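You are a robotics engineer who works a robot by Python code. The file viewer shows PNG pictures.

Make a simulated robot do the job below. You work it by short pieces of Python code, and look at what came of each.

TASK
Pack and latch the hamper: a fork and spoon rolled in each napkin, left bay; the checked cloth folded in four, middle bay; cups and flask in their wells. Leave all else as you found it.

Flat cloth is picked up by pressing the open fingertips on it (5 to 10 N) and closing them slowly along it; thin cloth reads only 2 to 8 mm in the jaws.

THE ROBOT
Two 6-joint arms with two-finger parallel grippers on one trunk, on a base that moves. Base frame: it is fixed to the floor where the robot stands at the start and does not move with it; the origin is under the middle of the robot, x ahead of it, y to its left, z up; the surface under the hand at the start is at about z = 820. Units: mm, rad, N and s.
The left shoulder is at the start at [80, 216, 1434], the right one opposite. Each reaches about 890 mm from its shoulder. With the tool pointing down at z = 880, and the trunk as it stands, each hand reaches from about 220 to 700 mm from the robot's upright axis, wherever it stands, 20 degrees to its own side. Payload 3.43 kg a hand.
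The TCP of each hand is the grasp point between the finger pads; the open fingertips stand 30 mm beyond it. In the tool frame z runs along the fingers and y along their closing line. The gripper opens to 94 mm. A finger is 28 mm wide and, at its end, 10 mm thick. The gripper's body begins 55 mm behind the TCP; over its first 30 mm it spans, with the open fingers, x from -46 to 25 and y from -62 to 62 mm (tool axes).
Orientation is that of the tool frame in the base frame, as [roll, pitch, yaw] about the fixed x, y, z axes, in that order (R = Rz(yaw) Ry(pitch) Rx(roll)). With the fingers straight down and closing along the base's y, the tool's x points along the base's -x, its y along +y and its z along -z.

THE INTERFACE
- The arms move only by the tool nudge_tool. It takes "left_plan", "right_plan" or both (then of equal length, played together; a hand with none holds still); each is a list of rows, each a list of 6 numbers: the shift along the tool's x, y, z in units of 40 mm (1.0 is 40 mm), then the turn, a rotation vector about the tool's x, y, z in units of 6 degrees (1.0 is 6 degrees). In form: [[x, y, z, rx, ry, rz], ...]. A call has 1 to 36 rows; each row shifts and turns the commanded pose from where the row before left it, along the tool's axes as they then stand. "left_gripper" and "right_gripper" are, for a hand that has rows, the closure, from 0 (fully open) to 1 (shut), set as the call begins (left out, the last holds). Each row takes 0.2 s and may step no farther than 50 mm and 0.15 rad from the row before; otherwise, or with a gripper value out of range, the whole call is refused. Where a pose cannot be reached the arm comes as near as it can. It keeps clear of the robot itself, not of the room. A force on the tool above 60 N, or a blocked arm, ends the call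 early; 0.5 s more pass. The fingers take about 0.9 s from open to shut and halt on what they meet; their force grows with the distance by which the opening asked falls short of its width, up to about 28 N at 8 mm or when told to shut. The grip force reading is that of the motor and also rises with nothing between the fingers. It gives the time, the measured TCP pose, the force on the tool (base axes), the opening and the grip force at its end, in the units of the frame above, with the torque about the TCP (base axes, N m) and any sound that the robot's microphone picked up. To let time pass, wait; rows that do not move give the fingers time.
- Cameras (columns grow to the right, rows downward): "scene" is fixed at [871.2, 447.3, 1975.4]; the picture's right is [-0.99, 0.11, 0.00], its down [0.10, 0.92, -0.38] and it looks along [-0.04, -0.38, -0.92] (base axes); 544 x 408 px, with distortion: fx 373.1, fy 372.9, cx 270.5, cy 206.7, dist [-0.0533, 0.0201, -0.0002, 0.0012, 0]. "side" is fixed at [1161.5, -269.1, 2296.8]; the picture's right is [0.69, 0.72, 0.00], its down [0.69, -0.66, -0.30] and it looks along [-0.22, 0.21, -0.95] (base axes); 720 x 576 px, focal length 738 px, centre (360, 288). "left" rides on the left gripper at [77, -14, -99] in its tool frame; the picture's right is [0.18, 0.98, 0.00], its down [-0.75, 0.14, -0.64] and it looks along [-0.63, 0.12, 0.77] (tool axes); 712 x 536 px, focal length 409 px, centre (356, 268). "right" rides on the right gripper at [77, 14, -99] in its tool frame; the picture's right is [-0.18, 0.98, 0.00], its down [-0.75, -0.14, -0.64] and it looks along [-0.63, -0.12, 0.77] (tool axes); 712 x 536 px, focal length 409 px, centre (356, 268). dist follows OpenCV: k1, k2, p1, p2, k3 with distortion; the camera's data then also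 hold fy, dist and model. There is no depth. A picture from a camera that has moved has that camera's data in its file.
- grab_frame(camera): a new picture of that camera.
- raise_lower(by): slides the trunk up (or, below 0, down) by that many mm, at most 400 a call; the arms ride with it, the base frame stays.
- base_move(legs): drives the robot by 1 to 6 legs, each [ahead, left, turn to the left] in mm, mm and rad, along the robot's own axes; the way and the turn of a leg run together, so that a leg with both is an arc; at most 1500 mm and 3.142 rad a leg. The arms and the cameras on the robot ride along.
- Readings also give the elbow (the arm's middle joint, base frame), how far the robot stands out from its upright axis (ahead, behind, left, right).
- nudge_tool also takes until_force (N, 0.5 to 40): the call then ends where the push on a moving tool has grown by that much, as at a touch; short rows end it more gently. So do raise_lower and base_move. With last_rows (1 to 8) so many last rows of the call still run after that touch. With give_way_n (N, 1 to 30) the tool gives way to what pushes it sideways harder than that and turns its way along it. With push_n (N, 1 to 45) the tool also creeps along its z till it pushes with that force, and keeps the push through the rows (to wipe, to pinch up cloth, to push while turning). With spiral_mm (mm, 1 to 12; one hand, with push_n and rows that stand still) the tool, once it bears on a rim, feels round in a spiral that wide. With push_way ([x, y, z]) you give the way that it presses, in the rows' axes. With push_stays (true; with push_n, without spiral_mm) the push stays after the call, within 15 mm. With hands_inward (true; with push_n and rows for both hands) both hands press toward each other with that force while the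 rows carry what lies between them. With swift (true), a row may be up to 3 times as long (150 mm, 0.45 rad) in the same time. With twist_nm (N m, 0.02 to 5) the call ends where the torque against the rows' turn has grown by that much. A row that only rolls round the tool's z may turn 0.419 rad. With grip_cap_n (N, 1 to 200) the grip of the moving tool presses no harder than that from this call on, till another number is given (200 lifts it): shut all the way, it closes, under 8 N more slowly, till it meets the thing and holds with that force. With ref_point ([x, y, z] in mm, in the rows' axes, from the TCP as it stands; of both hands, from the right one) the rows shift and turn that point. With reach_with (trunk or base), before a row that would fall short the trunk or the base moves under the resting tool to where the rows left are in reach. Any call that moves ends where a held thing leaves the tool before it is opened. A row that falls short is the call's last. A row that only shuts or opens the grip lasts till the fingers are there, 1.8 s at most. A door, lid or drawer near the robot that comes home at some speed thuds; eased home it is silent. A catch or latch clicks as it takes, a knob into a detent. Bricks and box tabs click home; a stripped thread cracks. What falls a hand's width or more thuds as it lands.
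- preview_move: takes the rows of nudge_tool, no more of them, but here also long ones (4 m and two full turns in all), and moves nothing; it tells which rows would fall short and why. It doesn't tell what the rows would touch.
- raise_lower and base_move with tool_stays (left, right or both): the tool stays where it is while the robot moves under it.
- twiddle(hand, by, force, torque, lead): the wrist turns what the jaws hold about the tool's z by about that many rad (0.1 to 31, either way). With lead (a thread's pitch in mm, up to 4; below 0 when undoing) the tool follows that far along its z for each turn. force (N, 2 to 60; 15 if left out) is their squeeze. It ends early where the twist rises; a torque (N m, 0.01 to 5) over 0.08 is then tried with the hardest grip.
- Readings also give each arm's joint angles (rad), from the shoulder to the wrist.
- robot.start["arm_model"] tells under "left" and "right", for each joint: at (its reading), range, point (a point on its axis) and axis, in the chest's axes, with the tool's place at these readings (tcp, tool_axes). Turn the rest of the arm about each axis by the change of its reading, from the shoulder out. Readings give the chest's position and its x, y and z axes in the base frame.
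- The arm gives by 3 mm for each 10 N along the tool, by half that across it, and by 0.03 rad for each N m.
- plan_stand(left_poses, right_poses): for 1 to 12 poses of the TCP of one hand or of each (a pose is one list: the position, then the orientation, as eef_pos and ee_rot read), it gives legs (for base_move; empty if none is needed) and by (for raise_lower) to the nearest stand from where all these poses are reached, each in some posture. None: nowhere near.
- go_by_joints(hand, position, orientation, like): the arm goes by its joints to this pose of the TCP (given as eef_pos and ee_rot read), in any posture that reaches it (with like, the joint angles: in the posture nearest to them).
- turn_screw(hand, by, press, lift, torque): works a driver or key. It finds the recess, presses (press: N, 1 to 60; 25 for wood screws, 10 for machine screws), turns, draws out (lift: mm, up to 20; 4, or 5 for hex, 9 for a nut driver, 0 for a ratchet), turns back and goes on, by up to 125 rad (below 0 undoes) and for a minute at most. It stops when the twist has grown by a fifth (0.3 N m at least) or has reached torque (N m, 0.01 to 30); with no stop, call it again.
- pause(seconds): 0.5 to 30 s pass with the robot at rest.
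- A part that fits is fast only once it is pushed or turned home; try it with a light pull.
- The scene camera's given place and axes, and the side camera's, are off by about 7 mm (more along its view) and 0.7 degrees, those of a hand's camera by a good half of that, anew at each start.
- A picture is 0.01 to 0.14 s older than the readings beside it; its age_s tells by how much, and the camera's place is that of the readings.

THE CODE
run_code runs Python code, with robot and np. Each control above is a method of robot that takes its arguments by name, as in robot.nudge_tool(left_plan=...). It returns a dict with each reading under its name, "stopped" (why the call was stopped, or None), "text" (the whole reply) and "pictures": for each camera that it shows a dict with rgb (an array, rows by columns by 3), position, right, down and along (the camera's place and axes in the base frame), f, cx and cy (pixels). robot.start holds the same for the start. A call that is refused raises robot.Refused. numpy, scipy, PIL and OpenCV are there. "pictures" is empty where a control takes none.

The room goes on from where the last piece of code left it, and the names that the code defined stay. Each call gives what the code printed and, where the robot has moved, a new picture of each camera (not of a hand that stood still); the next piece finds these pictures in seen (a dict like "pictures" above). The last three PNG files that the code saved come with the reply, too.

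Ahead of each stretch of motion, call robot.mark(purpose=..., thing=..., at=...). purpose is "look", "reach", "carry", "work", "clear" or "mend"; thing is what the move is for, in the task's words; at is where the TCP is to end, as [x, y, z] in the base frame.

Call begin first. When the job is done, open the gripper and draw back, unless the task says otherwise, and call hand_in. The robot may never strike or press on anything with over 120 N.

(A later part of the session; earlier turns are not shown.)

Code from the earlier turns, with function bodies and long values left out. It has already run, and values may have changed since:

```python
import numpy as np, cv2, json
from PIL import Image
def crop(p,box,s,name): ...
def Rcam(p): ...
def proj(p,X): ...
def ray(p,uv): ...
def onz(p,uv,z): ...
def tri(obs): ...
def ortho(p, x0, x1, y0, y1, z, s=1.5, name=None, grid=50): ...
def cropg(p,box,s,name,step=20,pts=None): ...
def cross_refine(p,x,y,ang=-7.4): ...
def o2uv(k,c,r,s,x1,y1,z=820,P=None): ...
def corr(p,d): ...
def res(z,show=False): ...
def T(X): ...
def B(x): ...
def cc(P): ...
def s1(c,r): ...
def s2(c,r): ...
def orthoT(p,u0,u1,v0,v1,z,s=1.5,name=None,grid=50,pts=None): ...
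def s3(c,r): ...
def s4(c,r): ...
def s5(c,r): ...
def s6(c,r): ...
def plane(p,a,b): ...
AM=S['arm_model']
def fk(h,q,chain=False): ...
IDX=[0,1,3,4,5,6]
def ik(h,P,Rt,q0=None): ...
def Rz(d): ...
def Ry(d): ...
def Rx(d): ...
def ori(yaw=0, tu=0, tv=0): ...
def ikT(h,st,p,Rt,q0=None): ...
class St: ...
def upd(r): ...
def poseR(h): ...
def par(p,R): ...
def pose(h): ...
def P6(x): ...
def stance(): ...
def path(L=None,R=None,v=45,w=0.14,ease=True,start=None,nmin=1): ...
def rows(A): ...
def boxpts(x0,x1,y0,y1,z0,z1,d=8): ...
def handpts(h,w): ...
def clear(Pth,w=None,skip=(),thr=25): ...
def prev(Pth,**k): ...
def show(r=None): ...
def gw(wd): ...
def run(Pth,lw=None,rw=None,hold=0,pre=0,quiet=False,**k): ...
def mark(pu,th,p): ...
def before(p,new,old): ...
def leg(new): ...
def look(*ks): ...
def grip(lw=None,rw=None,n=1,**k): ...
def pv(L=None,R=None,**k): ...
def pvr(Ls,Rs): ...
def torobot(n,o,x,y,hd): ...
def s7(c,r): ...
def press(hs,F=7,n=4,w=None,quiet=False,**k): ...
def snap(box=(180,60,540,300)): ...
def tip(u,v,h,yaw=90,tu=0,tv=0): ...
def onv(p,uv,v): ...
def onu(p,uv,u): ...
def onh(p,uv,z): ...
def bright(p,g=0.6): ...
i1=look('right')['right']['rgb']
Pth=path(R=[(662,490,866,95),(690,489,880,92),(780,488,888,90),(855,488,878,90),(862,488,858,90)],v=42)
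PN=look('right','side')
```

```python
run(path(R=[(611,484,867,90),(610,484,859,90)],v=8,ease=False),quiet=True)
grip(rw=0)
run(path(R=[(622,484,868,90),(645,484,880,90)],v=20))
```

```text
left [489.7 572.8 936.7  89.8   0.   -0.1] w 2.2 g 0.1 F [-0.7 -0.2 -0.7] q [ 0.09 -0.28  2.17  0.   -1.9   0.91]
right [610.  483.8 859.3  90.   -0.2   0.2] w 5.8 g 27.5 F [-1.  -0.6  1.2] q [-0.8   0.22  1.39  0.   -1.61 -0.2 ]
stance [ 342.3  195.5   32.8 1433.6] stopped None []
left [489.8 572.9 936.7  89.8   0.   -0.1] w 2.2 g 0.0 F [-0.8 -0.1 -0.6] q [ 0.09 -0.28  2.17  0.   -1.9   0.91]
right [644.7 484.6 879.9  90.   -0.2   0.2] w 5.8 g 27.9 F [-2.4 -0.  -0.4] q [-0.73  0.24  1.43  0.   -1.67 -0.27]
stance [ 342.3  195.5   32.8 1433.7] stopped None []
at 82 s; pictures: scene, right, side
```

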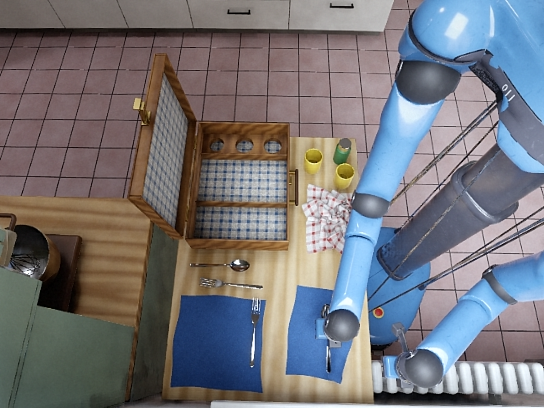

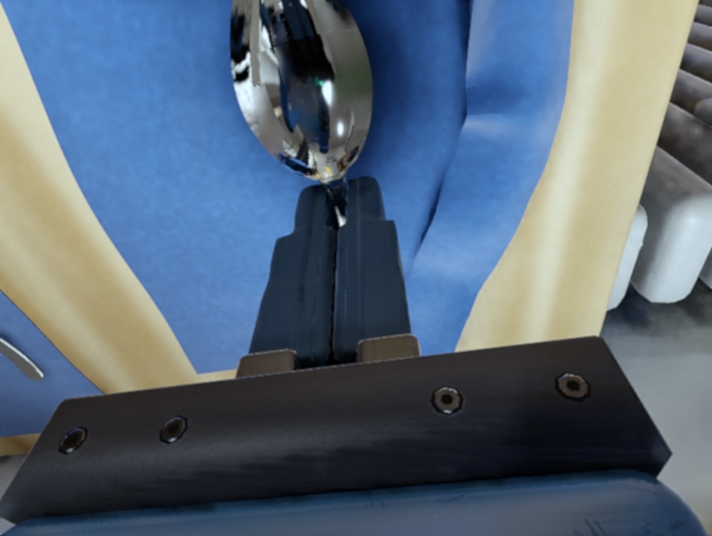

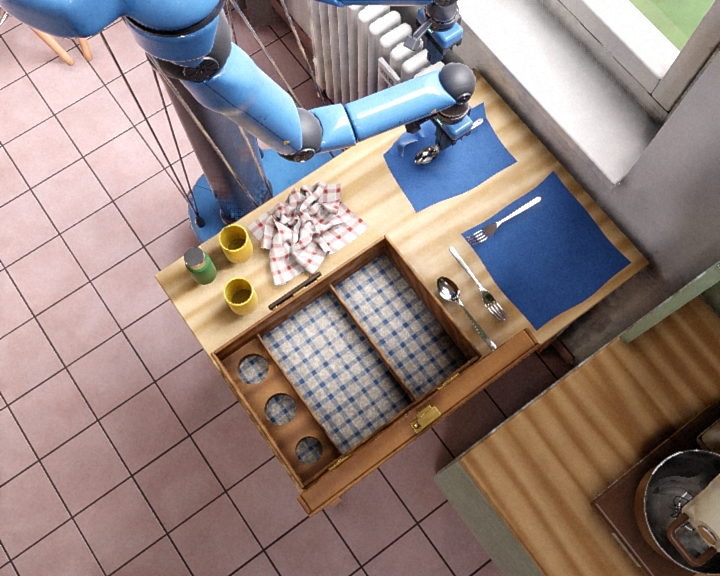

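```python
mark('mend','set the spoon aside on the fork',(861.5,483,865))
run(path(R=[(750,484,895,90),(850,483,886,90),(861.5,483,873,90)],v=42),quiet=True)
run(path(R=[(861.5,483,863,90)],v=3,ease=False),until_force=5)
i1=look('right')['right']['rgb']
grip(rw=24)
Image.fromarray(i1).save('a.png')
```

```text
left [490.1 573.  936.6  89.8   0.   -0.1] w 2.2 g 0.1 F [-0.7  0.  -0.3] q [ 0.09 -0.28  2.17  0.   -1.9   0.91]
right [861.8 483.1 864.6  90.    0.2  -0.2] w 5.8 g 27.9 F [-0.8  0.4  1.5] q [-0.33  0.59  0.83 -0.   -1.42 -0.66]
stance [ 342.7  195.7   32.8 1433.6] stopped stopped in row 4 (right hand): the force on the tool changed by as much as was asked; the commanded pose now lies on the row's line, as far along as the tool got []
left [489.9 573.  936.7  89.8   0.   -0.1] w 2.2 g 0.1 F [-0.7  0.  -0.3] q [ 0.09 -0.28  2.17  0.   -1.9   0.91]
right [861.8 483.2 864.4  90.    0.2  -0.2] w 23.8 g 0.0 F [-0.8  0.5  2.2] q [-0.33  0.6   0.82 -0.   -1.42 -0.66]
stance [ 342.4  195.5   32.8 1433.7] stopped None []
at 86 s; pictures: scene, right, side, a.png
```

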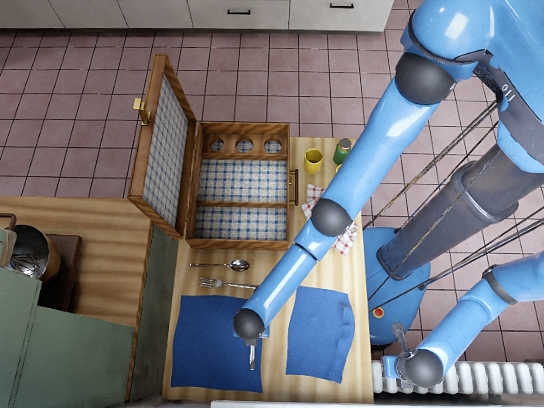

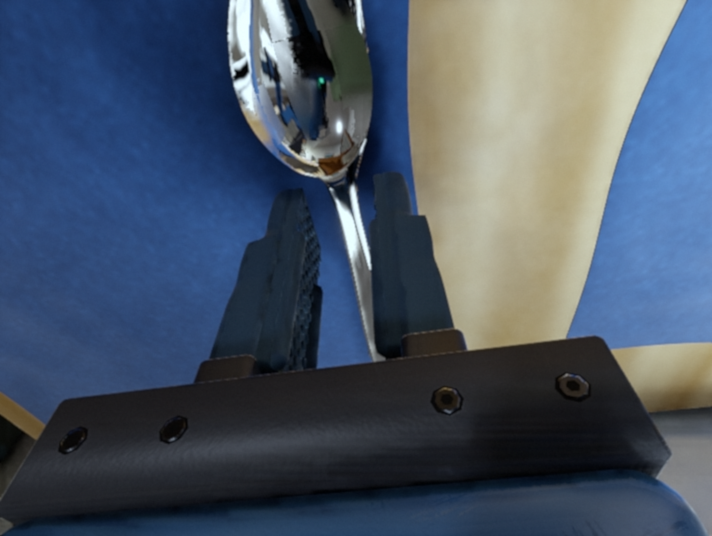

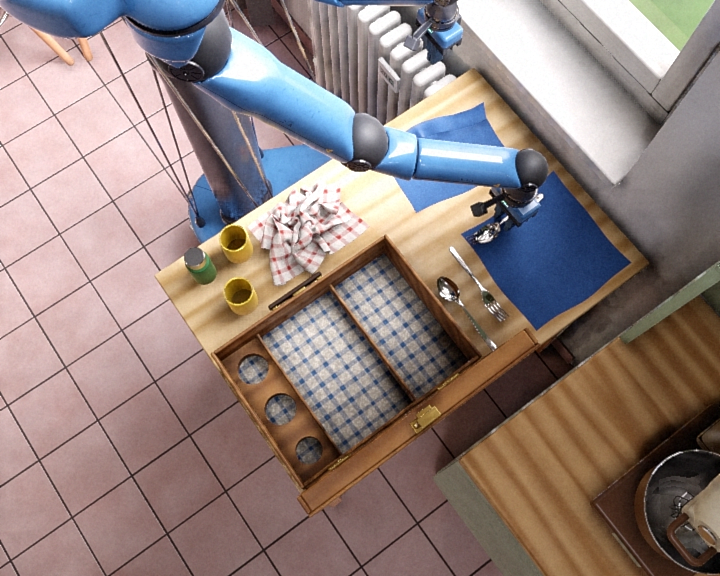

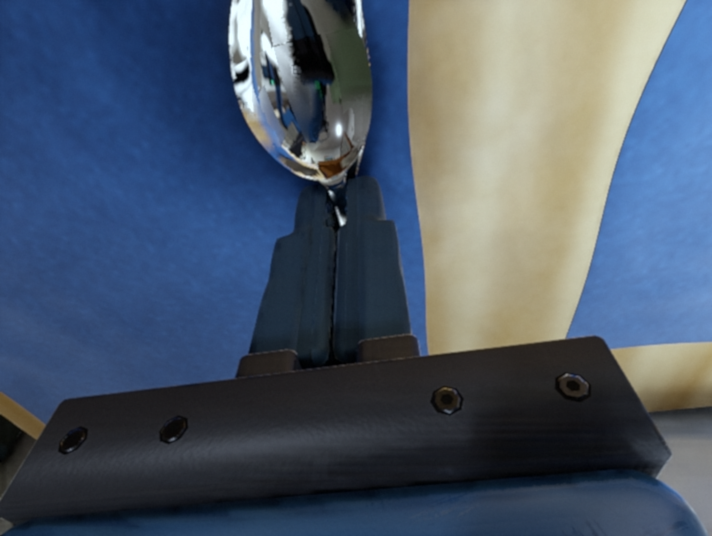

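```python
PO=look(); orthoT(PO['scene'],520,830,320,660,822,3.2,'a.png',20)
```

```text
at 86 s; pictures: a.png
```

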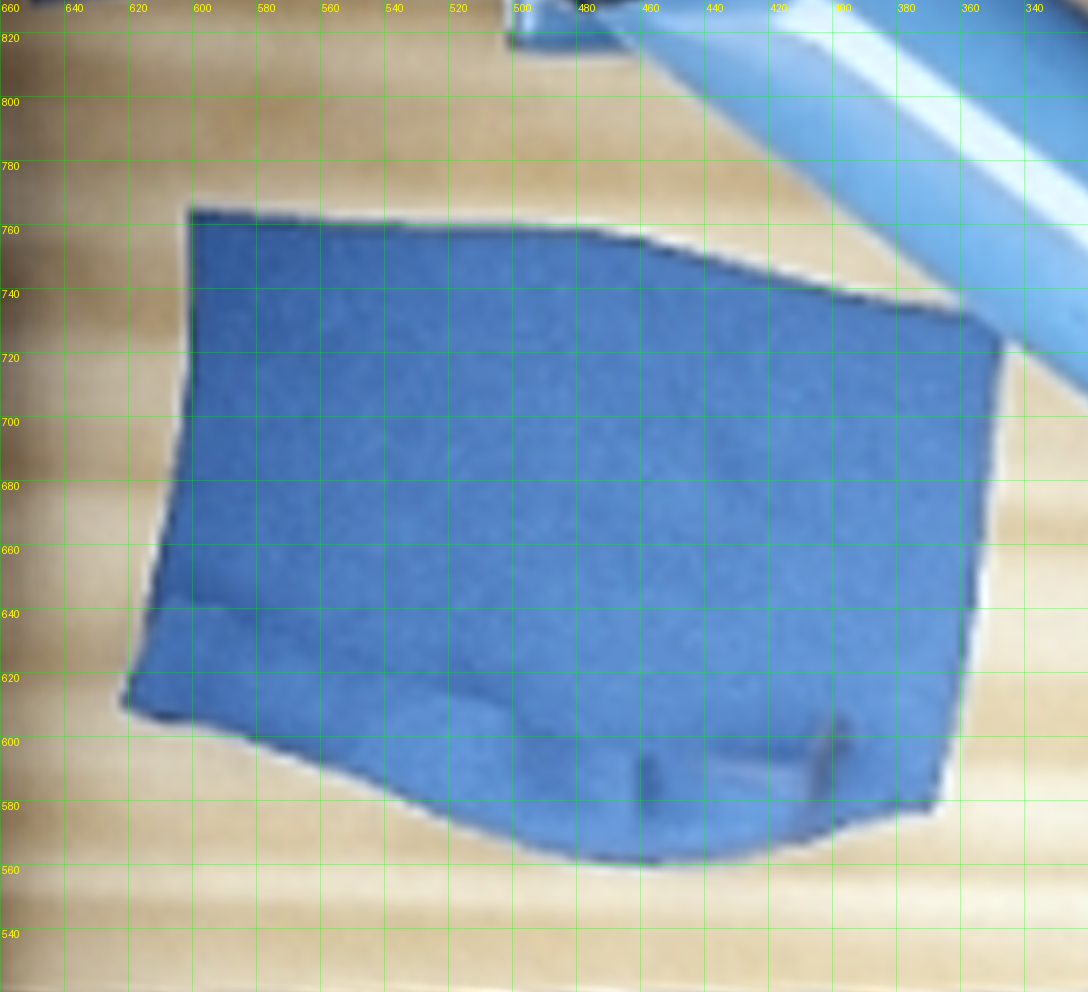

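```python
def cornerpose(c,ang,yaw,w=54,m=10,z=855):
    d=np.array([np.cos(np.radians(ang)),np.sin(np.radians(ang))]); p=np.array(c)-(m+w/2)*d; return np.array([p[0],p[1],z,yaw,0,0]),np.r_[d,0,0,0,0]
gl,dl=cornerpose((764.5,601),43,133); gr,dr=cornerpose((731,346),-50,40); print(gl,gr)
up=lambda p,h:P6(p)+np.array([0,0,h,0,0,0])
mark('mend','pinch the far corners of the rumpled napkin',gr)
Pth=path([(492,573,935,90),(560,575,920,100),up(gl,28)-[15,0,0,4,0,0],gl],[(860,481,892,90),(800,415,902,68),up(gr,28)+[8,3,0,3,0,0],gr]); prev(Pth,thr=25,w={'left':54,'right':54},skip=['table'])
```

```text
[737.43991304 575.76606068 855.         133.           0.           0.        ] [707.21685844 374.3436444  855.          40.           0.           0.        ]
rows 10 | every row is in reach
clear {'hands': (39, 7), ('left', 'body', 'sill'): (25, 10)}
at 86 s; pictures: scene, side
```

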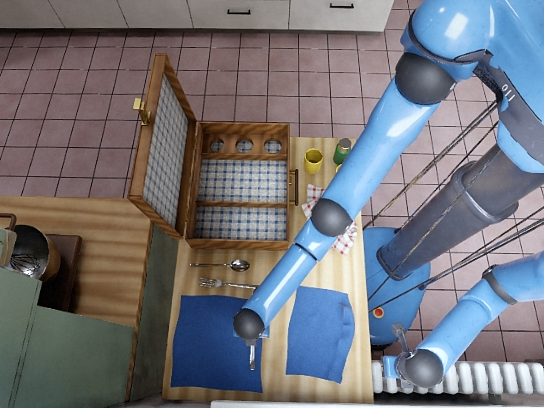

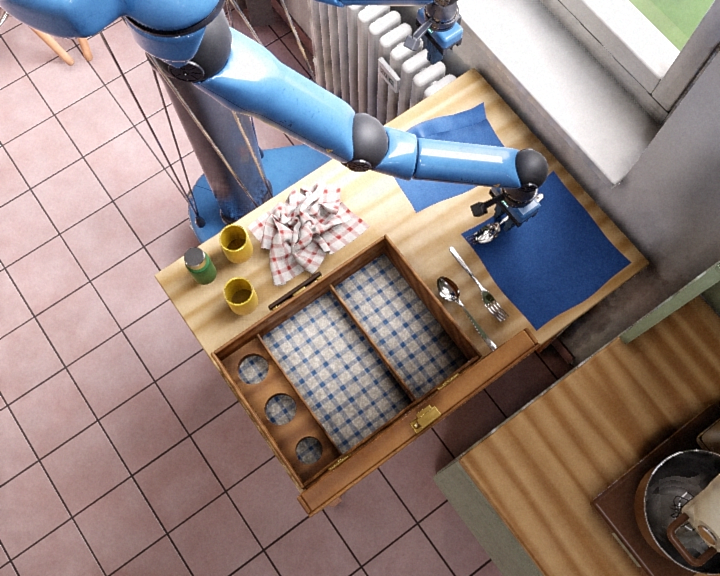

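```python
run(Pth,lw=54,rw=54,quiet=True)
press(['left','right'],8,4)
i1=snap((150,40,560,340))
pl,pr=pose('left'),pose('right')
Pth=path([pl-dl*25],[pr-dr*25],v=4.2,ease=False)
r=run(Pth,lw=0,rw=0,push_n=8,grip_cap_n=6,hold=2); print(r['t'])
i2=snap((150,40,560,340))
Image.fromarray(bright(np.hstack([i1,i2]))).resize((1230,900),Image.BICUBIC).save('a.png')
```

```text
left [737.4 575.7 851.1 132.8   0.1   0.1] w 54.0 g 0.1 F [-1.   0.7  7.6] q [-0.24  0.34  1.2   0.   -1.53  1.98]
right [707.2 373.6 851.2  40.5  -0.1   0.1] w 53.6 g 0.1 F [-1.5  0.6  5.5] q [-0.48  0.02  1.61  0.   -1.64  0.34]
stance [ 341.6  195.    32.8 1433.7] stopped None []
left [718.4 557.7 851.1 132.9   0.2   0.2] w 27.0 g 1.2 F [-1.4  0.3  7.8] q [-0.26  0.26  1.3  -0.   -1.56  2.01]
right [690.6 392.8 851.1  40.2   0.1   0.1] w 26.3 g 1.4 F [ 0.8 -0.2  8.1] q [-0.54  0.05  1.58  0.   -1.63  0.41]
stance [ 341.1  194.3   32.9 1433.7] stopped None []
92.1
at 92 s; pictures: scene, right, left, side, a.png
```

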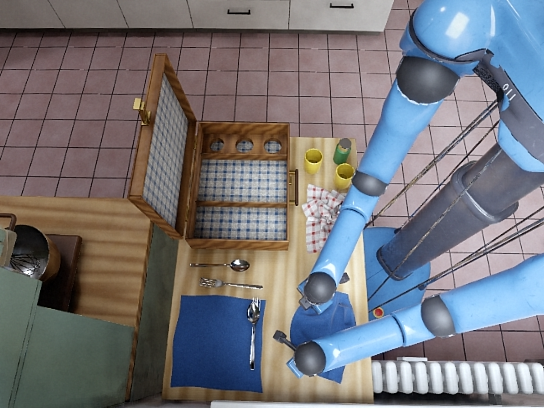

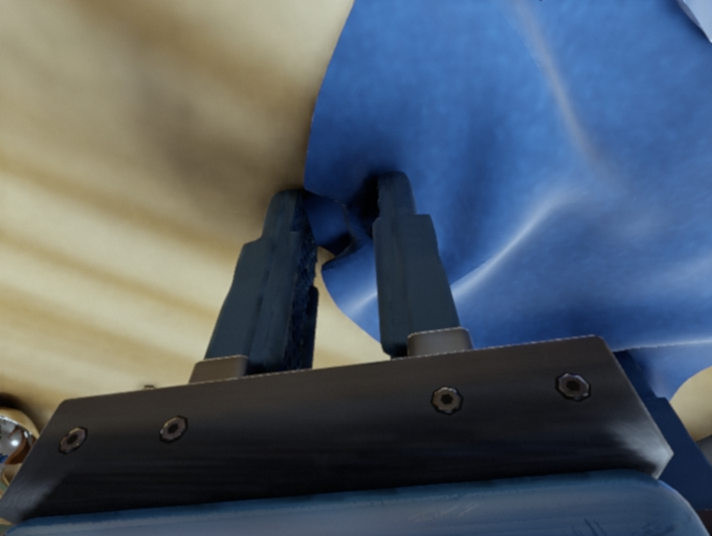

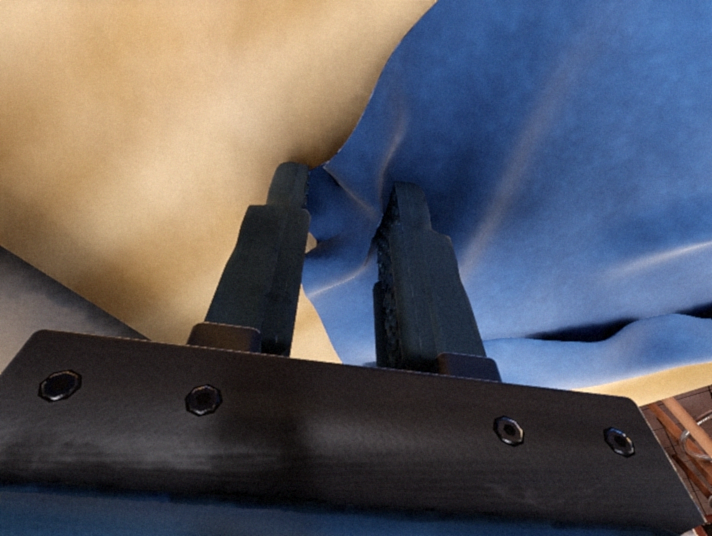

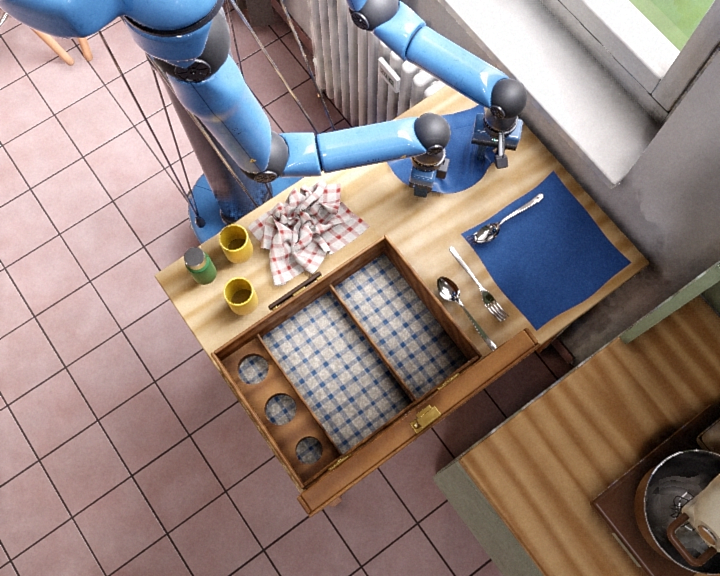

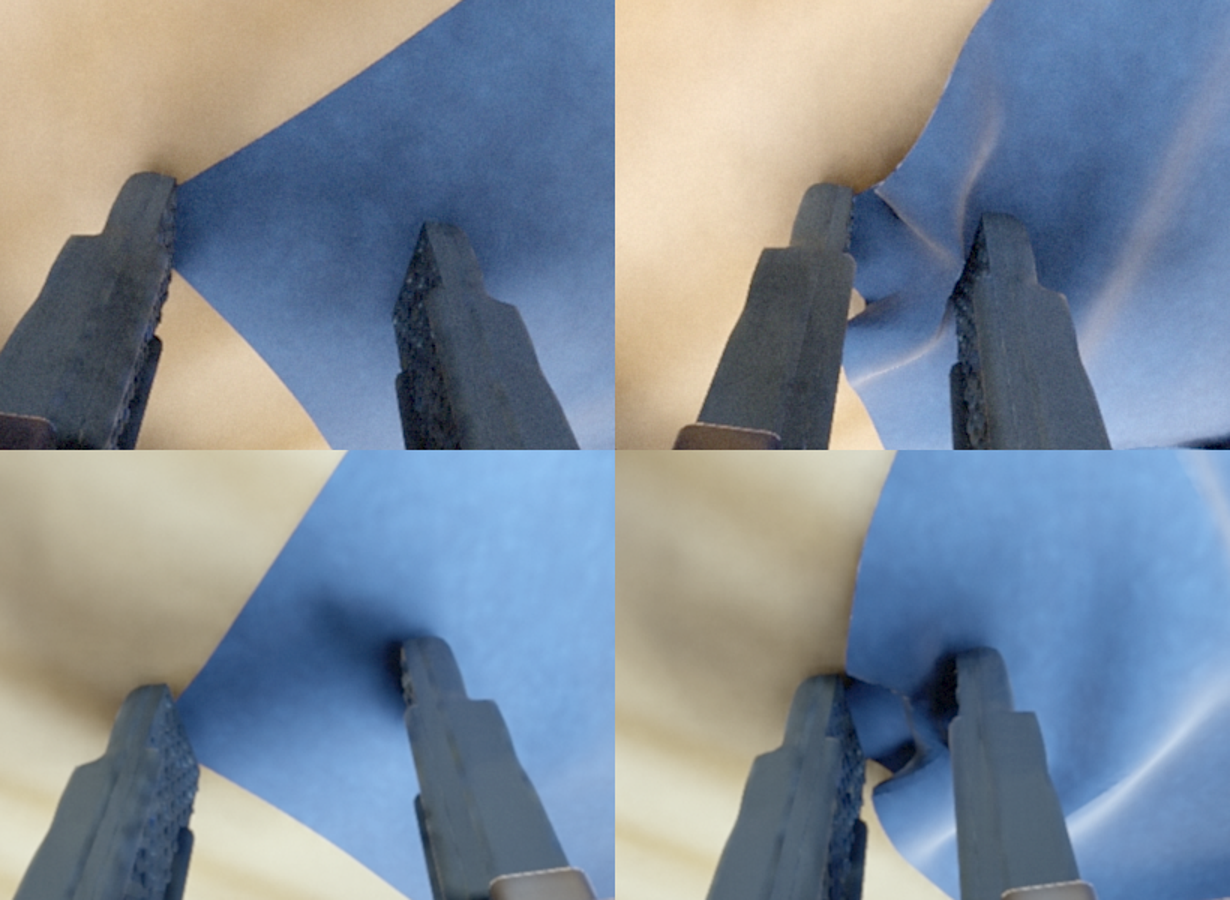

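```python
r=press(['left','right'],7,5); print(r['t'])
r=grip(lw=0,rw=0,n=2,grip_cap_n=200); print(r['t'])
Image.fromarray(bright(snap((150,40,560,340)))).resize((615,900),Image.BICUBIC).save('a.png')
```

```text
left [719.3 558.1 851.1 132.8  -0.1   0.1] w 2.2 g 22.5 F [-2.3  1.5  7.7] q [-0.26  0.27  1.3  -0.   -1.57  2.  ]
right [691.4 392.6 851.2  39.9  -0.2   0.2] w 2.2 g 21.9 F [0.  0.  6.3] q [-0.54  0.05  1.58  0.   -1.63  0.41]
stance [ 341.2  194.5   32.8 1433.7] stopped None []
93.8
left [719.3 558.1 851.1 132.8  -0.1   0.1] w 2.2 g 23.4 F [-1.8  1.   7.3] q [-0.26  0.27  1.3  -0.   -1.57  2.  ]
right [691.2 392.7 851.2  39.9  -0.2   0.2] w 2.2 g 21.6 F [ 0.1 -0.1  6.2] q [-0.54  0.05  1.58  0.   -1.63  0.41]
stance [ 341.2  194.6   32.9 1433.7] stopped None []
94.3
at 94 s; pictures: scene, right, left, side, a.png
```

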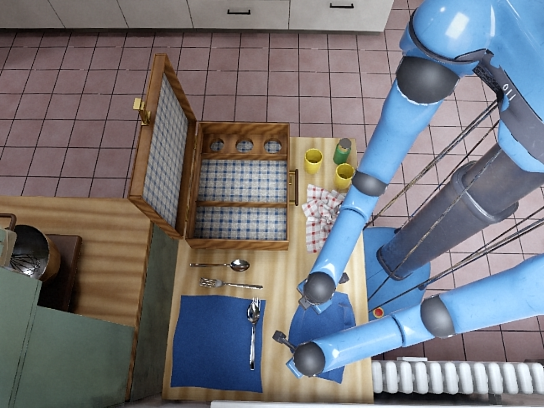

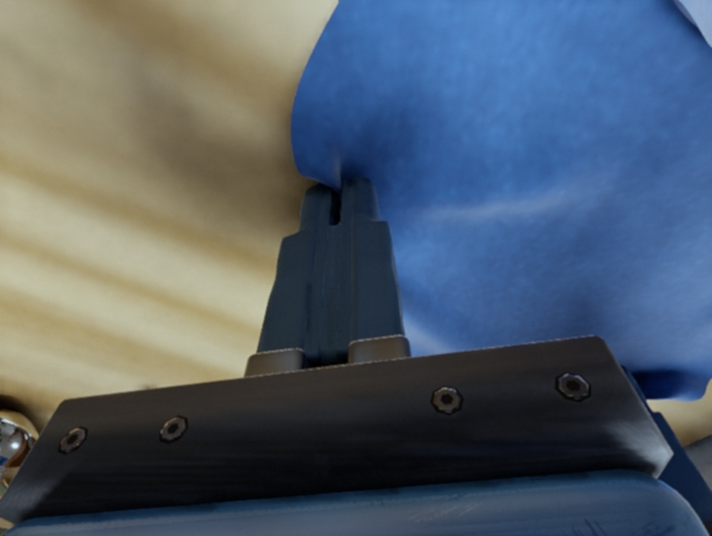

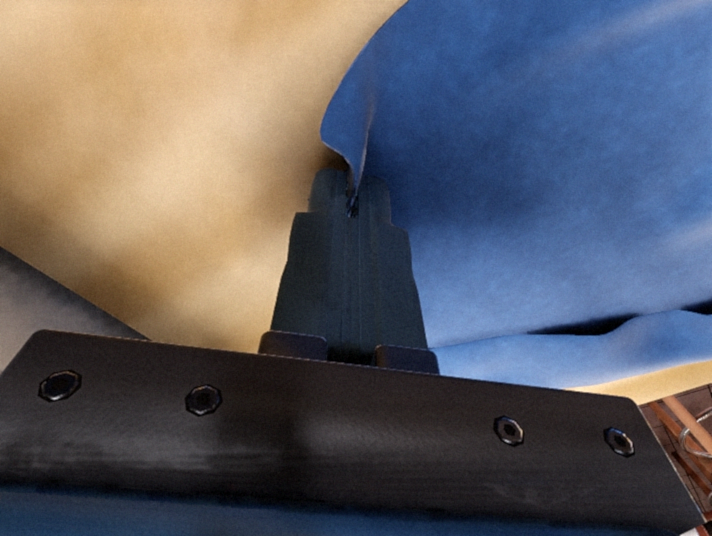

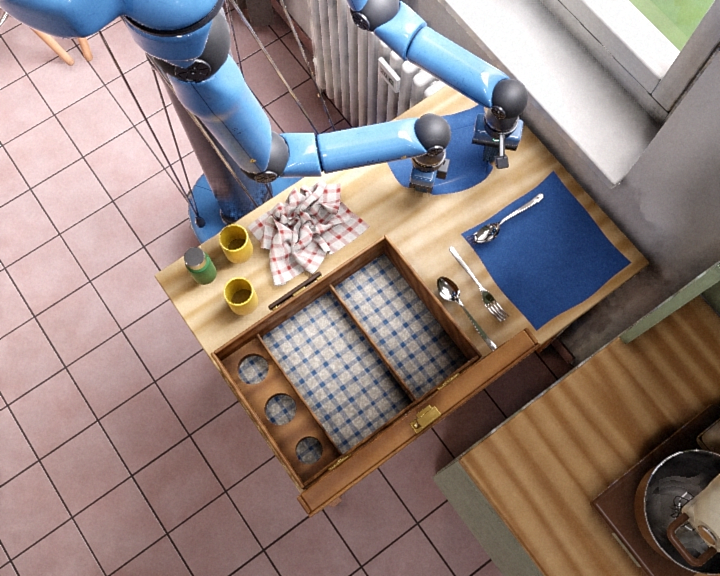

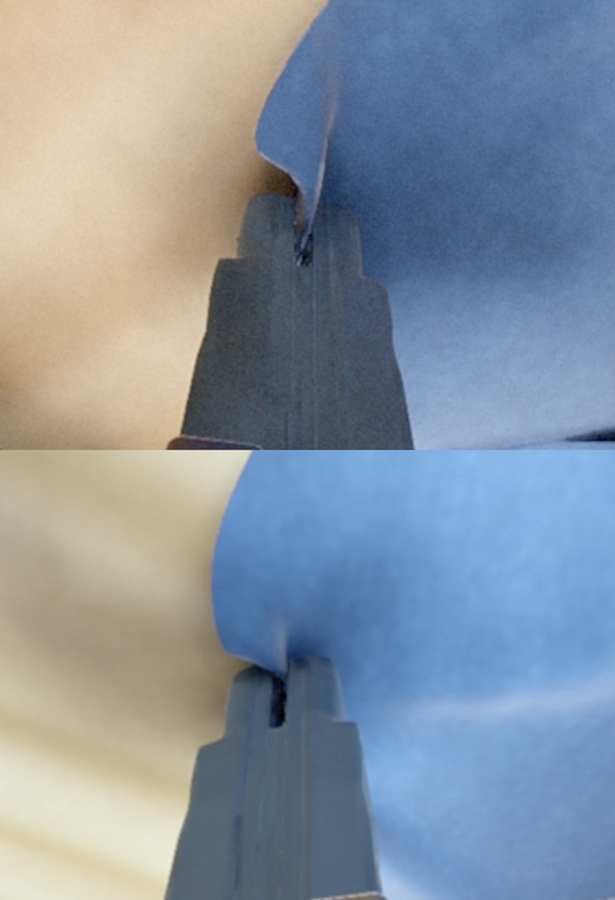

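```python
def margins(h,q):
    rg=np.array(AM[h]['range'])[IDX]; return np.minimum(q[IDX]-rg[:,0],rg[:,1]-q[IDX])
def feas(h,p,S_=None,q0=None):
    q,e,pts=ikT(h,S_ or stance(),p[:3],ori(*p[3:]),q0); return q,e,pts
def autotilt(h,u,v,hh,yaw,S_=None,mg=0.05,dang=0):
    S_=S_ or stance(); sh=np.array(S_[:2])+(Rz(S_[2])@np.array([80,216 if h=='left' else -216,0]))[:2]
    a=np.arctan2(v-sh[1],u-sh[0])+np.radians(dang)
    for t in range(0,62,2):
        p=tip(u,v,hh,yaw,t*np.cos(a),t*np.sin(a)); q,e,_=feas(h,p,S_)
        if e<1 and margins(h,q).min()>mg: return p,q
    return None,None
for zc in(1433.7,1508):
    S_=stance()[:3]+(zc,); print(zc)
    for u,hh in[(660,100),(610,170),(570,222),(600,180),(650,125),(710,60),(765,3)]:
        for h,v,yaw in(('left',561,133),('right',395,42)):
            p,q=autotilt(h,u,v,hh,yaw,S_); print('  ',h,u,hh,None if p is None else(np.round(p),np.round(q[IDX],2)))
```

```text
1433.7
   left 660 100 (array([660., 561., 951., 133.,   0.,   0.]), array([-0.21,  0.13,  1.79,  0.  , -1.93,  1.95]))
   right 660 100 (array([660., 395., 951.,  42.,   0.,   0.]), array([-0.62,  0.05,  1.9 ,  0.  , -1.95,  0.46]))
   left 610 170 (array([ 603.,  558., 1020.,  133.,   13.,    6.]), array([-0.15, -0.08,  2.25, -0.  , -1.93,  1.91]))
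   right 610 170 (array([ 608.,  388., 1020.,   42.,    3.,   14.]), array([-0.75, -0.08,  2.25,  0.  , -1.93,  0.58]))
   left 570 222 (array([ 560.,  556., 1071.,  133.,   20.,   10.]), array([-0.11, -0.19,  2.51, -0.01, -1.94,  1.88]))
   right 570 222 (array([ 569.,  384., 1071.,   42.,    3.,   22.]), array([-0.86, -0.11,  2.44,  0.  , -1.94,  0.7 ]))
   left 600 180 (array([ 593.,  558., 1030.,  133.,   15.,    7.]), array([-0.14, -0.11,  2.31, -0.  , -1.92,  1.91]))
   right 600 180 (array([ 598.,  387., 1030.,   42.,    3.,   16.]), array([-0.78, -0.09,  2.29,  0.  , -1.92,  0.61]))
   left 650 125 (array([648., 560., 976., 133.,   4.,   1.]), array([-0.2 ,  0.08,  1.94,  0.  , -1.95,  1.95]))
   right 650 125 (array([649., 392., 976.,  42.,   2.,   6.]), array([-0.64, -0.  ,  2.04,  0.  , -1.93,  0.48]))
   left 710 60 (array([710., 561., 911., 133.,   0.,   0.]), array([-0.25,  0.24,  1.52,  0.  , -1.76,  1.99]))
   right 710 60 (array([710., 395., 911.,  42.,   0.,   0.]), array([-0.5 ,  0.09,  1.72,  0.  , -1.81,  0.34]))
   left 765 3 (array([765., 561., 854., 133.,   0.,   0.]), array([-0.28,  0.42,  1.09,  0.  , -1.5 ,  2.03]))
   right 765 3 (array([765., 395., 854.,  42.,   0.,   0.]), array([-0.38,  0.16,  1.45,  0.  , -1.61,  0.22]))
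1508
   left 660 100 (array([660., 561., 951., 133.,   0.,   0.]), array([-0.21,  0.11,  1.59,  0.  , -1.7 ,  1.95]))
   right 660 100 (array([660., 395., 951.,  42.,   0.,   0.]), array([-0.62,  0.02,  1.69,  0.  , -1.72,  0.46]))
   left 610 170 (array([ 610.,  561., 1021.,  133.,    0.,    0.]), array([-0.15,  0.01,  1.93, -0.  , -1.94,  1.9 ]))
   right 610 170 (array([ 610.,  395., 1021.,   42.,    0.,    0.]), array([-0.75,  0.01,  1.93,  0.  , -1.94,  0.59]))
   left 570 222 (array([ 565.,  559., 1073.,  133.,    9.,    5.]), array([-0.1 , -0.16,  2.26, -0.  , -1.93,  1.86]))
   right 570 222 (array([ 569.,  390., 1073.,   42.,    1.,   10.]), array([-0.86, -0.08,  2.19,  0.  , -1.93,  0.7 ]))
   left 600 180 (array([ 599.,  561., 1031.,  133.,    2.,    1.]), array([-0.14, -0.03,  2.01,  0.  , -1.94,  1.89]))
   right 600 180 (array([ 600.,  394., 1031.,   42.,    0.,    2.]), array([-0.78, -0.01,  1.99,  0.  , -1.94,  0.62]))
   left 650 125 (array([650., 561., 976., 133.,   0.,   0.]), array([-0.2 ,  0.09,  1.7 ,  0.  , -1.78,  1.94]))
   right 650 125 (array([650., 395., 976.,  42.,   0.,   0.]), array([-0.64,  0.02,  1.78,  0.  , -1.8 ,  0.48]))
   left 710 60 (array([710., 561., 911., 133.,   0.,   0.]), array([-0.25,  0.25,  1.27,  0.  , -1.53,  1.99]))
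   right 710 60 (array([710., 395., 911.,  42.,   0.,   0.]), array([-0.5 ,  0.08,  1.49,  0.  , -1.58,  0.34]))
   left 765 3 (array([765., 561., 854., 133.,   0.,   0.]), array([-0.28,  0.53,  0.65,  0.  , -1.18,  2.03]))
   right 765 3 (array([765., 395., 854.,  42.,   0.,   0.]), array([-0.38,  0.21,  1.15,  0.  , -1.36,  0.22]))
at 94 s; pictures: none, as the robot has not moved
```

```python
L=[tip(705,559,40,133),tip(660,560,100,133,2,1),tip(615,561,170,133,13,6),tip(578,561,226,133,20,10)]
R=[tip(684,393,40,41),tip(652,394,100,42,1,2),tip(613,395,170,42,3,14),tip(578,395,226,42,4,22)]
Pth=path(L,R,v=30); r=robot.preview_move(**{h+'_plan':rows(A) for h,A in Pth.items()}); print(r['text'],clear(Pth,thr=20,skip=['table']))
if r['text'].startswith('every'):
    mark('mend','lift the napkin so that it hangs open',R[-1])
    run(Pth,lw=0,rw=0,hold=2)
    PP=look(); cropg(PP['side'],(300,0,600,260),3.5,'a.png')
```

```text
every row is in reach {}
left [ 567.4  556.  1071.6  133.3   19.7    9.9] w 2.2 g 23.2 F [-0.6 -1.5  0.7] q [-0.12 -0.17  2.5  -0.01 -1.95  1.9 ]
right [ 575.7  383.4 1072.2   42.5    3.7   22. ] w 2.2 g 21.6 F [ 0.6  2.4 -1.9] q [-0.85 -0.11  2.44 -0.01 -1.94  0.67]
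stance [ 342.4  195.5   32.8 1433.7] stopped None []
at 98 s; pictures: scene, right, left, side, a.png
```

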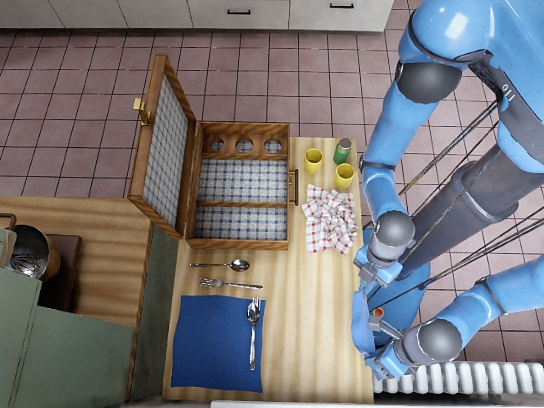

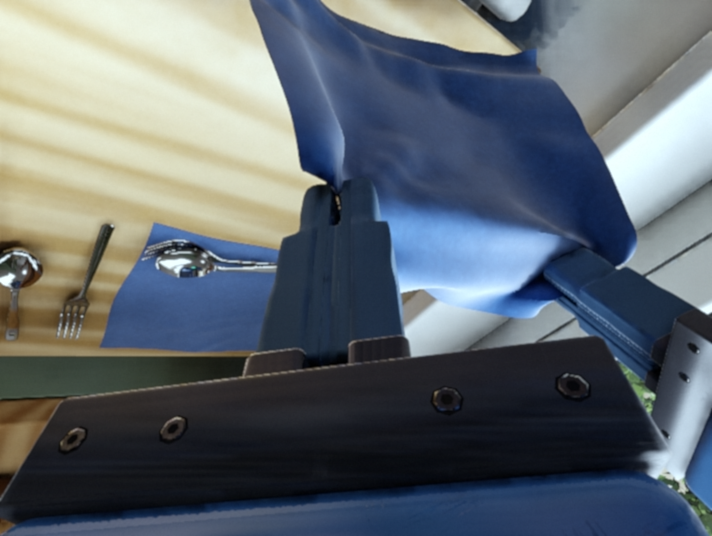

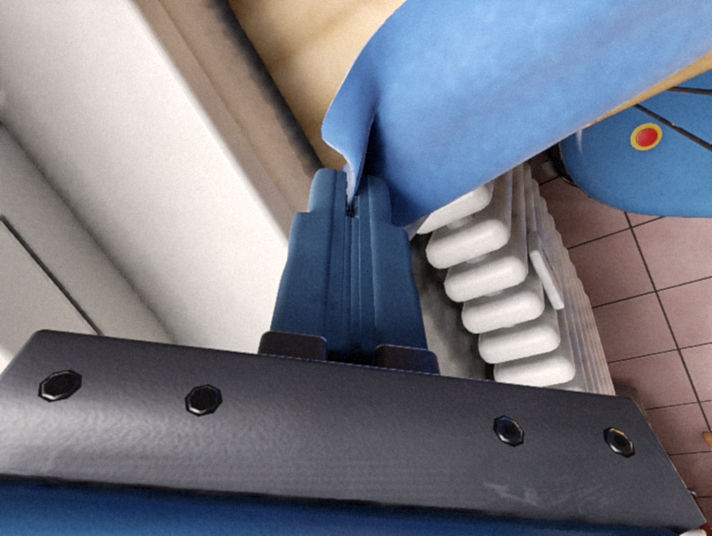

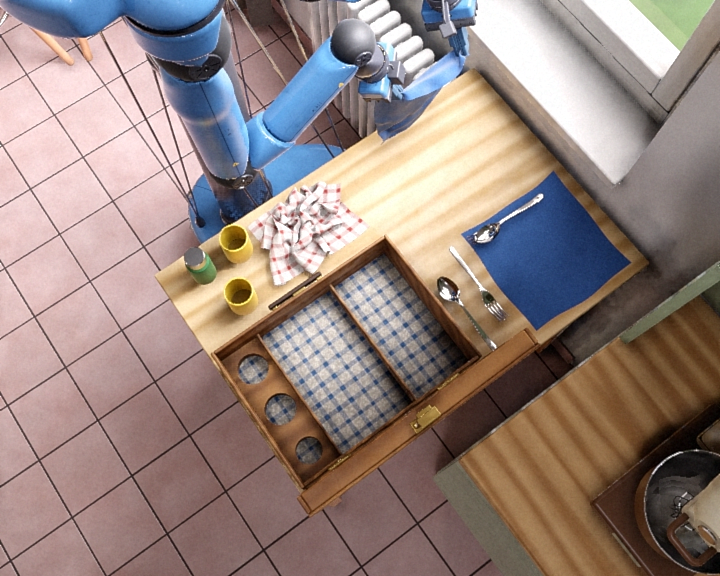

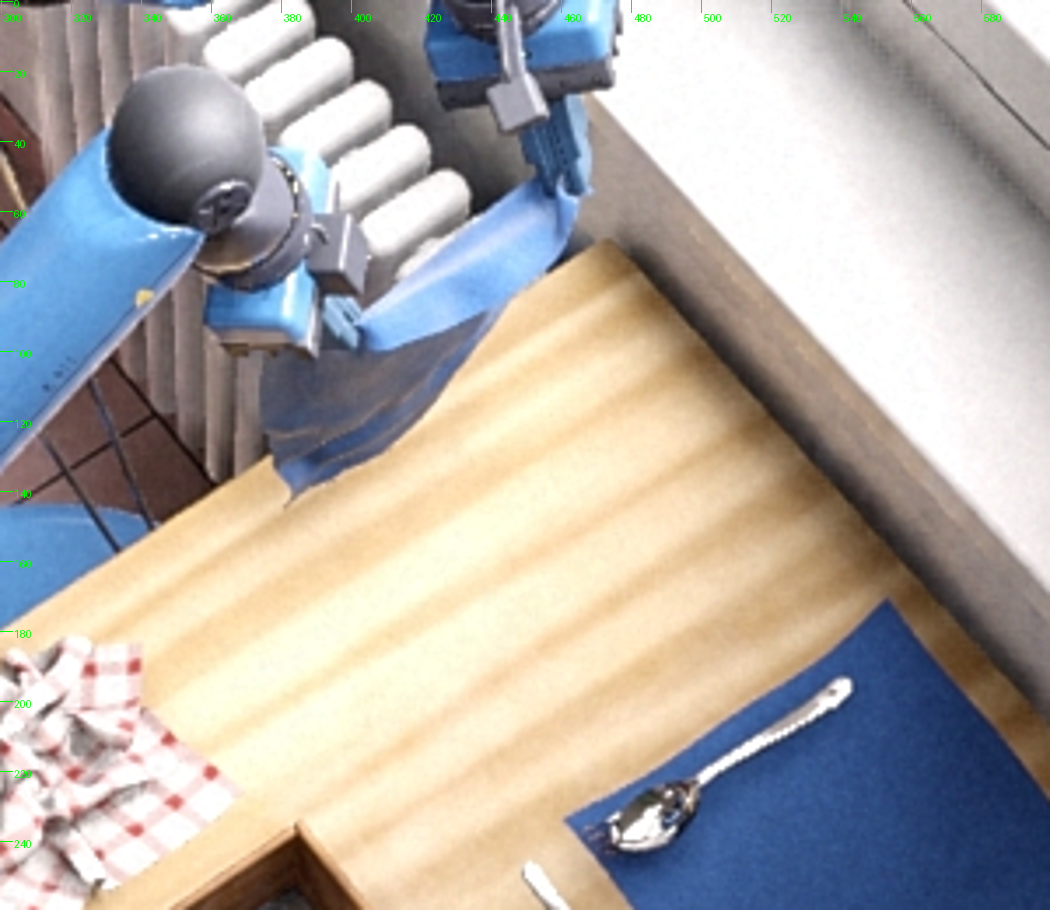

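```python
L=[tip(598,561,207,133,20,9),tip(685,561,108,133,20,4),tip(758,561,42,133,18,0),tip(770,561,18,133,10,0),tip(770,561,3,133,0,0)]
R=[tip(598,395,207,43,7,19),tip(685,395,108,44,16,7),tip(758,395,42,45,18,0),tip(770,395,18,45,10,0),tip(770,395,3,45,0,0)]
Pth=path(L,R,v=25); r=robot.preview_move(**{h+'_plan':rows(A) for h,A in Pth.items()}); print(r['text'],clear(Pth,thr=20,skip=['table']))
if r['text'].startswith('every'):
    mark('mend','lay the napkin flat',R[-1])
    run(Pth)
    PP=look(); orthoT(PP['scene'],500,860,320,660,822,2.8,'a.png',20); orthoT(PP['side'],500,860,320,660,822,2.8,'b.png',20)
```

```text
every row is in reach {}
left [770.5 560.6 855.5 133.    0.5   0.3] w 2.2 g 22.9 F [-0.5  0.7  0.7] q [-0.29  0.42  1.08 -0.   -1.5   2.04]
right [770.  394.3 855.3  44.8   0.3   0.3] w 2.2 g 21.9 F [-1.3  0.   1.7] q [-0.37  0.16  1.45  0.   -1.61  0.16]
stance [ 341.7  195.3   32.8 1433.7] stopped None []
at 102 s; pictures: scene, right, left, side, a.png, b.png
```

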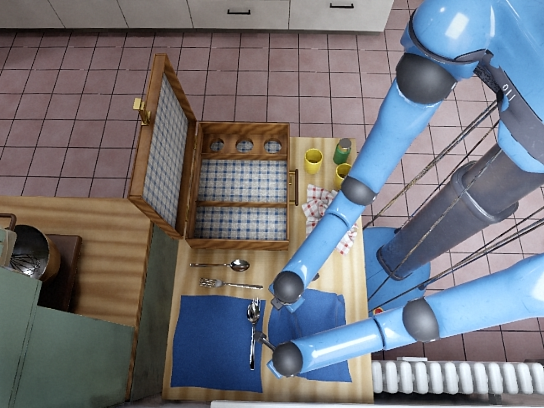

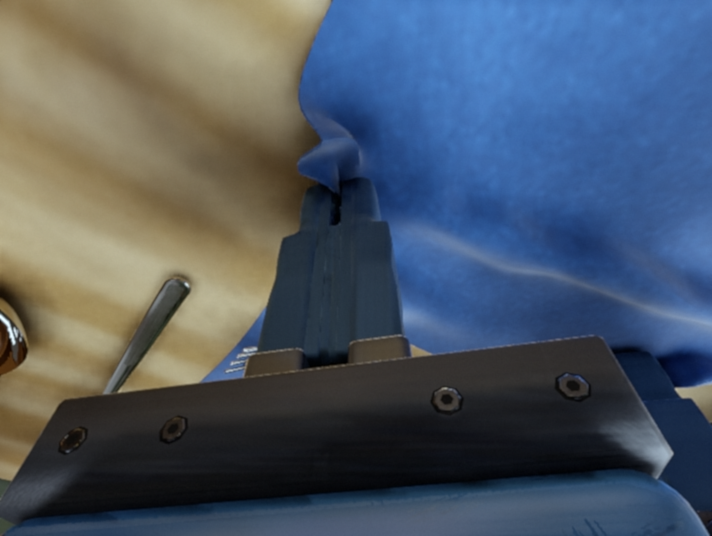

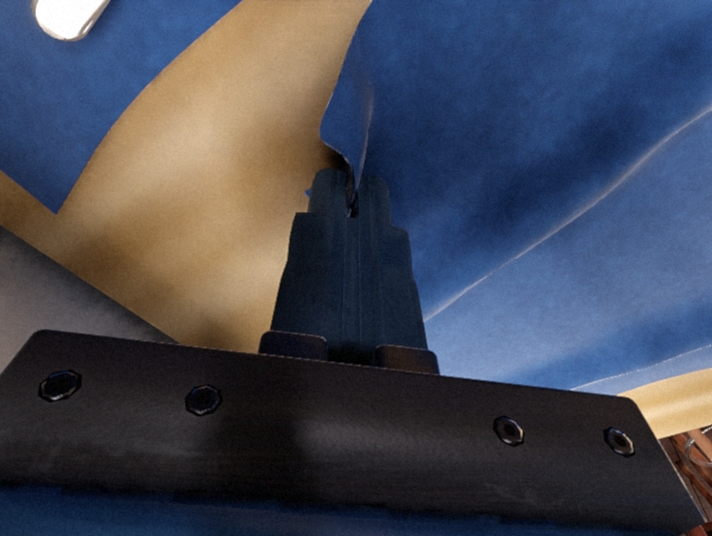

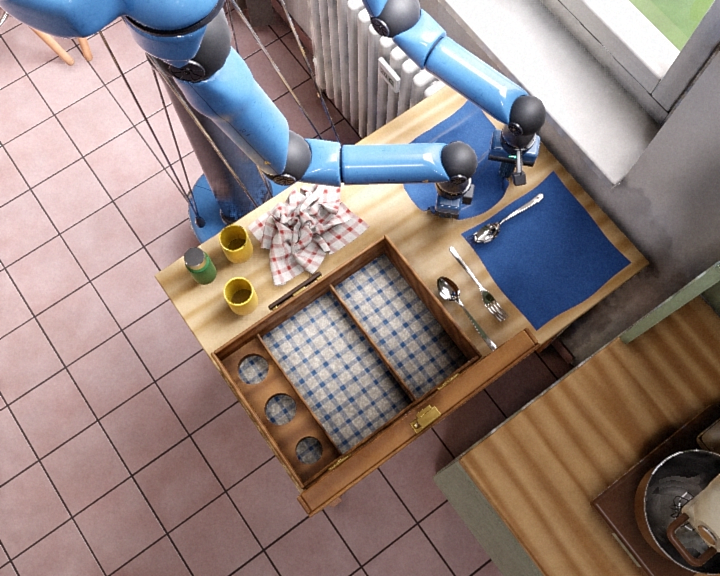

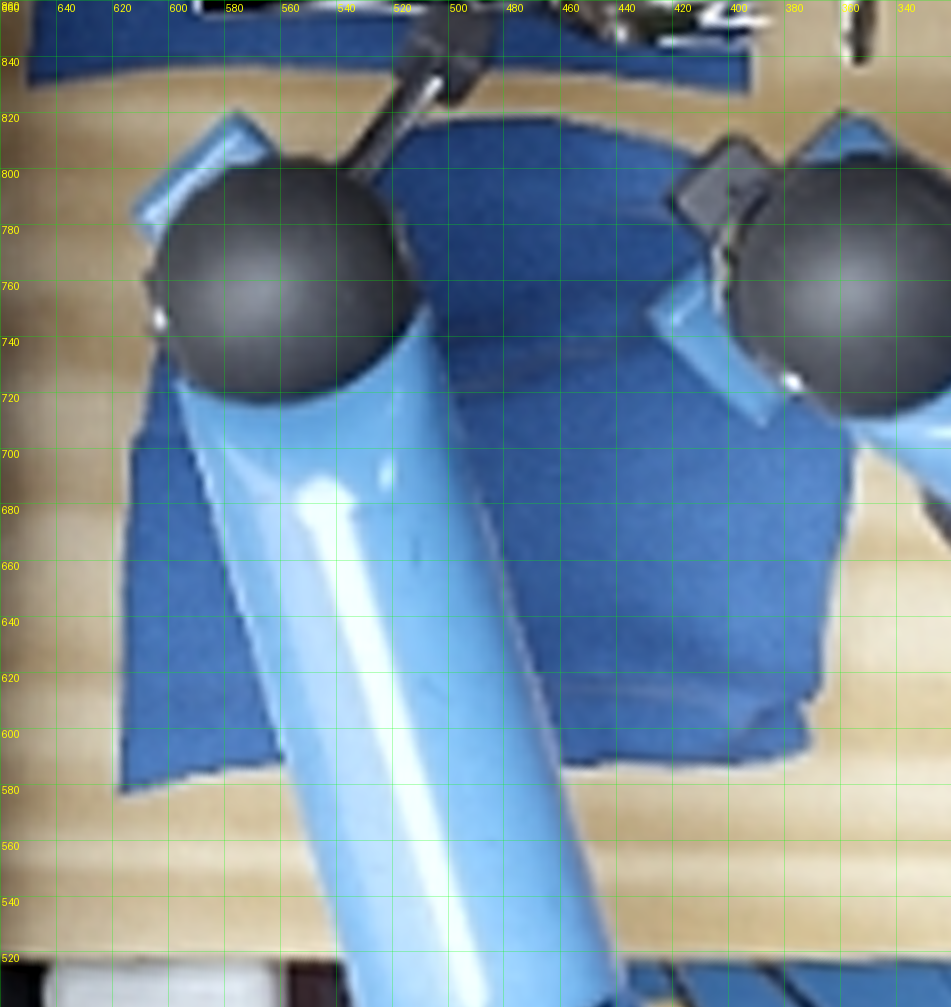

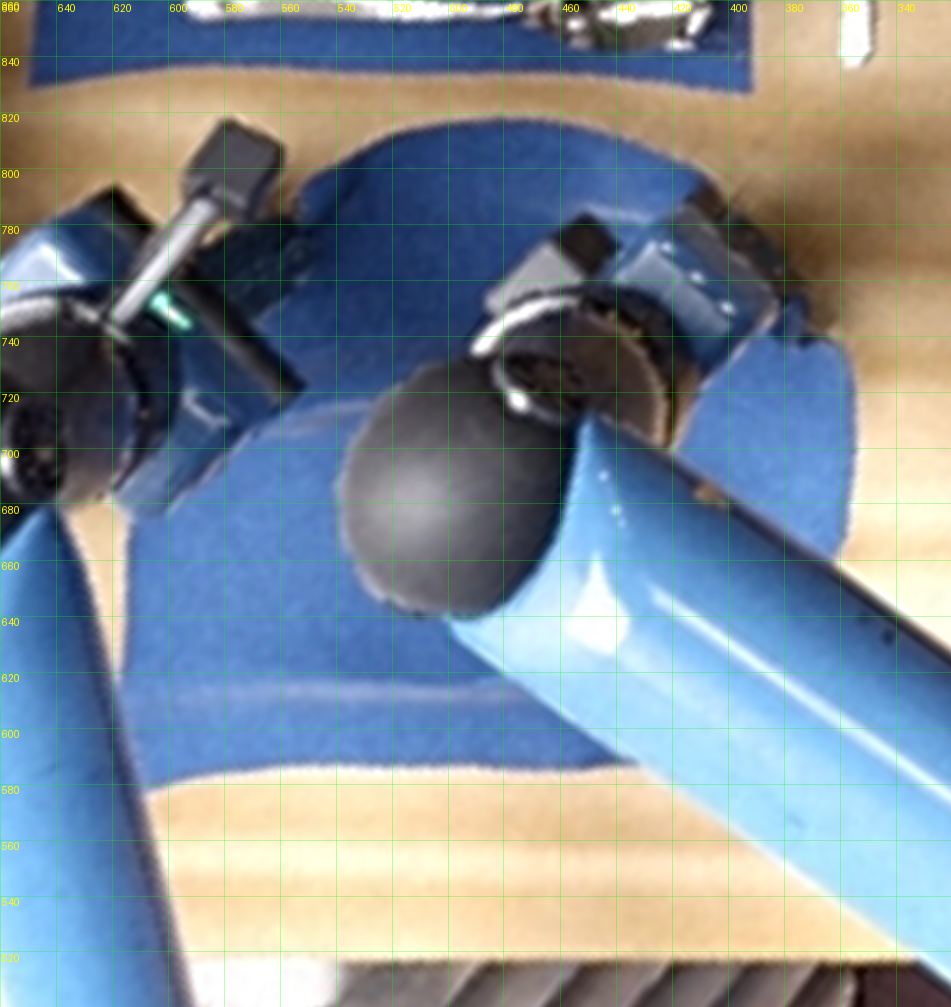

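```python
run(path([(783,561,854,133)],[(783,394,854,45)],v=8,ease=False),quiet=True)
press(['left','right'],4,3,quiet=True)
pl,pr=pose('left'),pose('right')
dl=np.array([np.cos(np.radians(43)),np.sin(np.radians(43)),0,0,0,0]); dr=np.array([.707,-.707,0,0,0,0])
run(path([pl+dl*25],[pr+dr*25],v=9,ease=False),lw=52,rw=52,push_n=4,hold=1)
PP=look(); Image.fromarray(bright(snap((100,20,600,340)))).resize((750,960),Image.BICUBIC).save('c.png')
orthoT(PP['scene'],500,860,320,660,822,2.8,'a.png',20); orthoT(PP['side'],500,860,320,660,822,2.8,'b.png',20)
```

```text
left [801.3 578.4 851.2 133.1  -0.2  -0.1] w 51.8 g 0.1 F [-1.7 -2.   3.2] q [-0.27  0.58  0.81  0.   -1.39  2.02]
right [800.6 376.9 851.2  45.   -0.1  -0.1] w 51.5 g 0.0 F [-1.9  1.9  3.1] q [-0.29  0.19  1.41  0.   -1.6   0.07]
stance [ 341.6  195.    32.8 1433.6] stopped None []
at 105 s; pictures: scene, right, left, side, c.png, a.png, b.png
```

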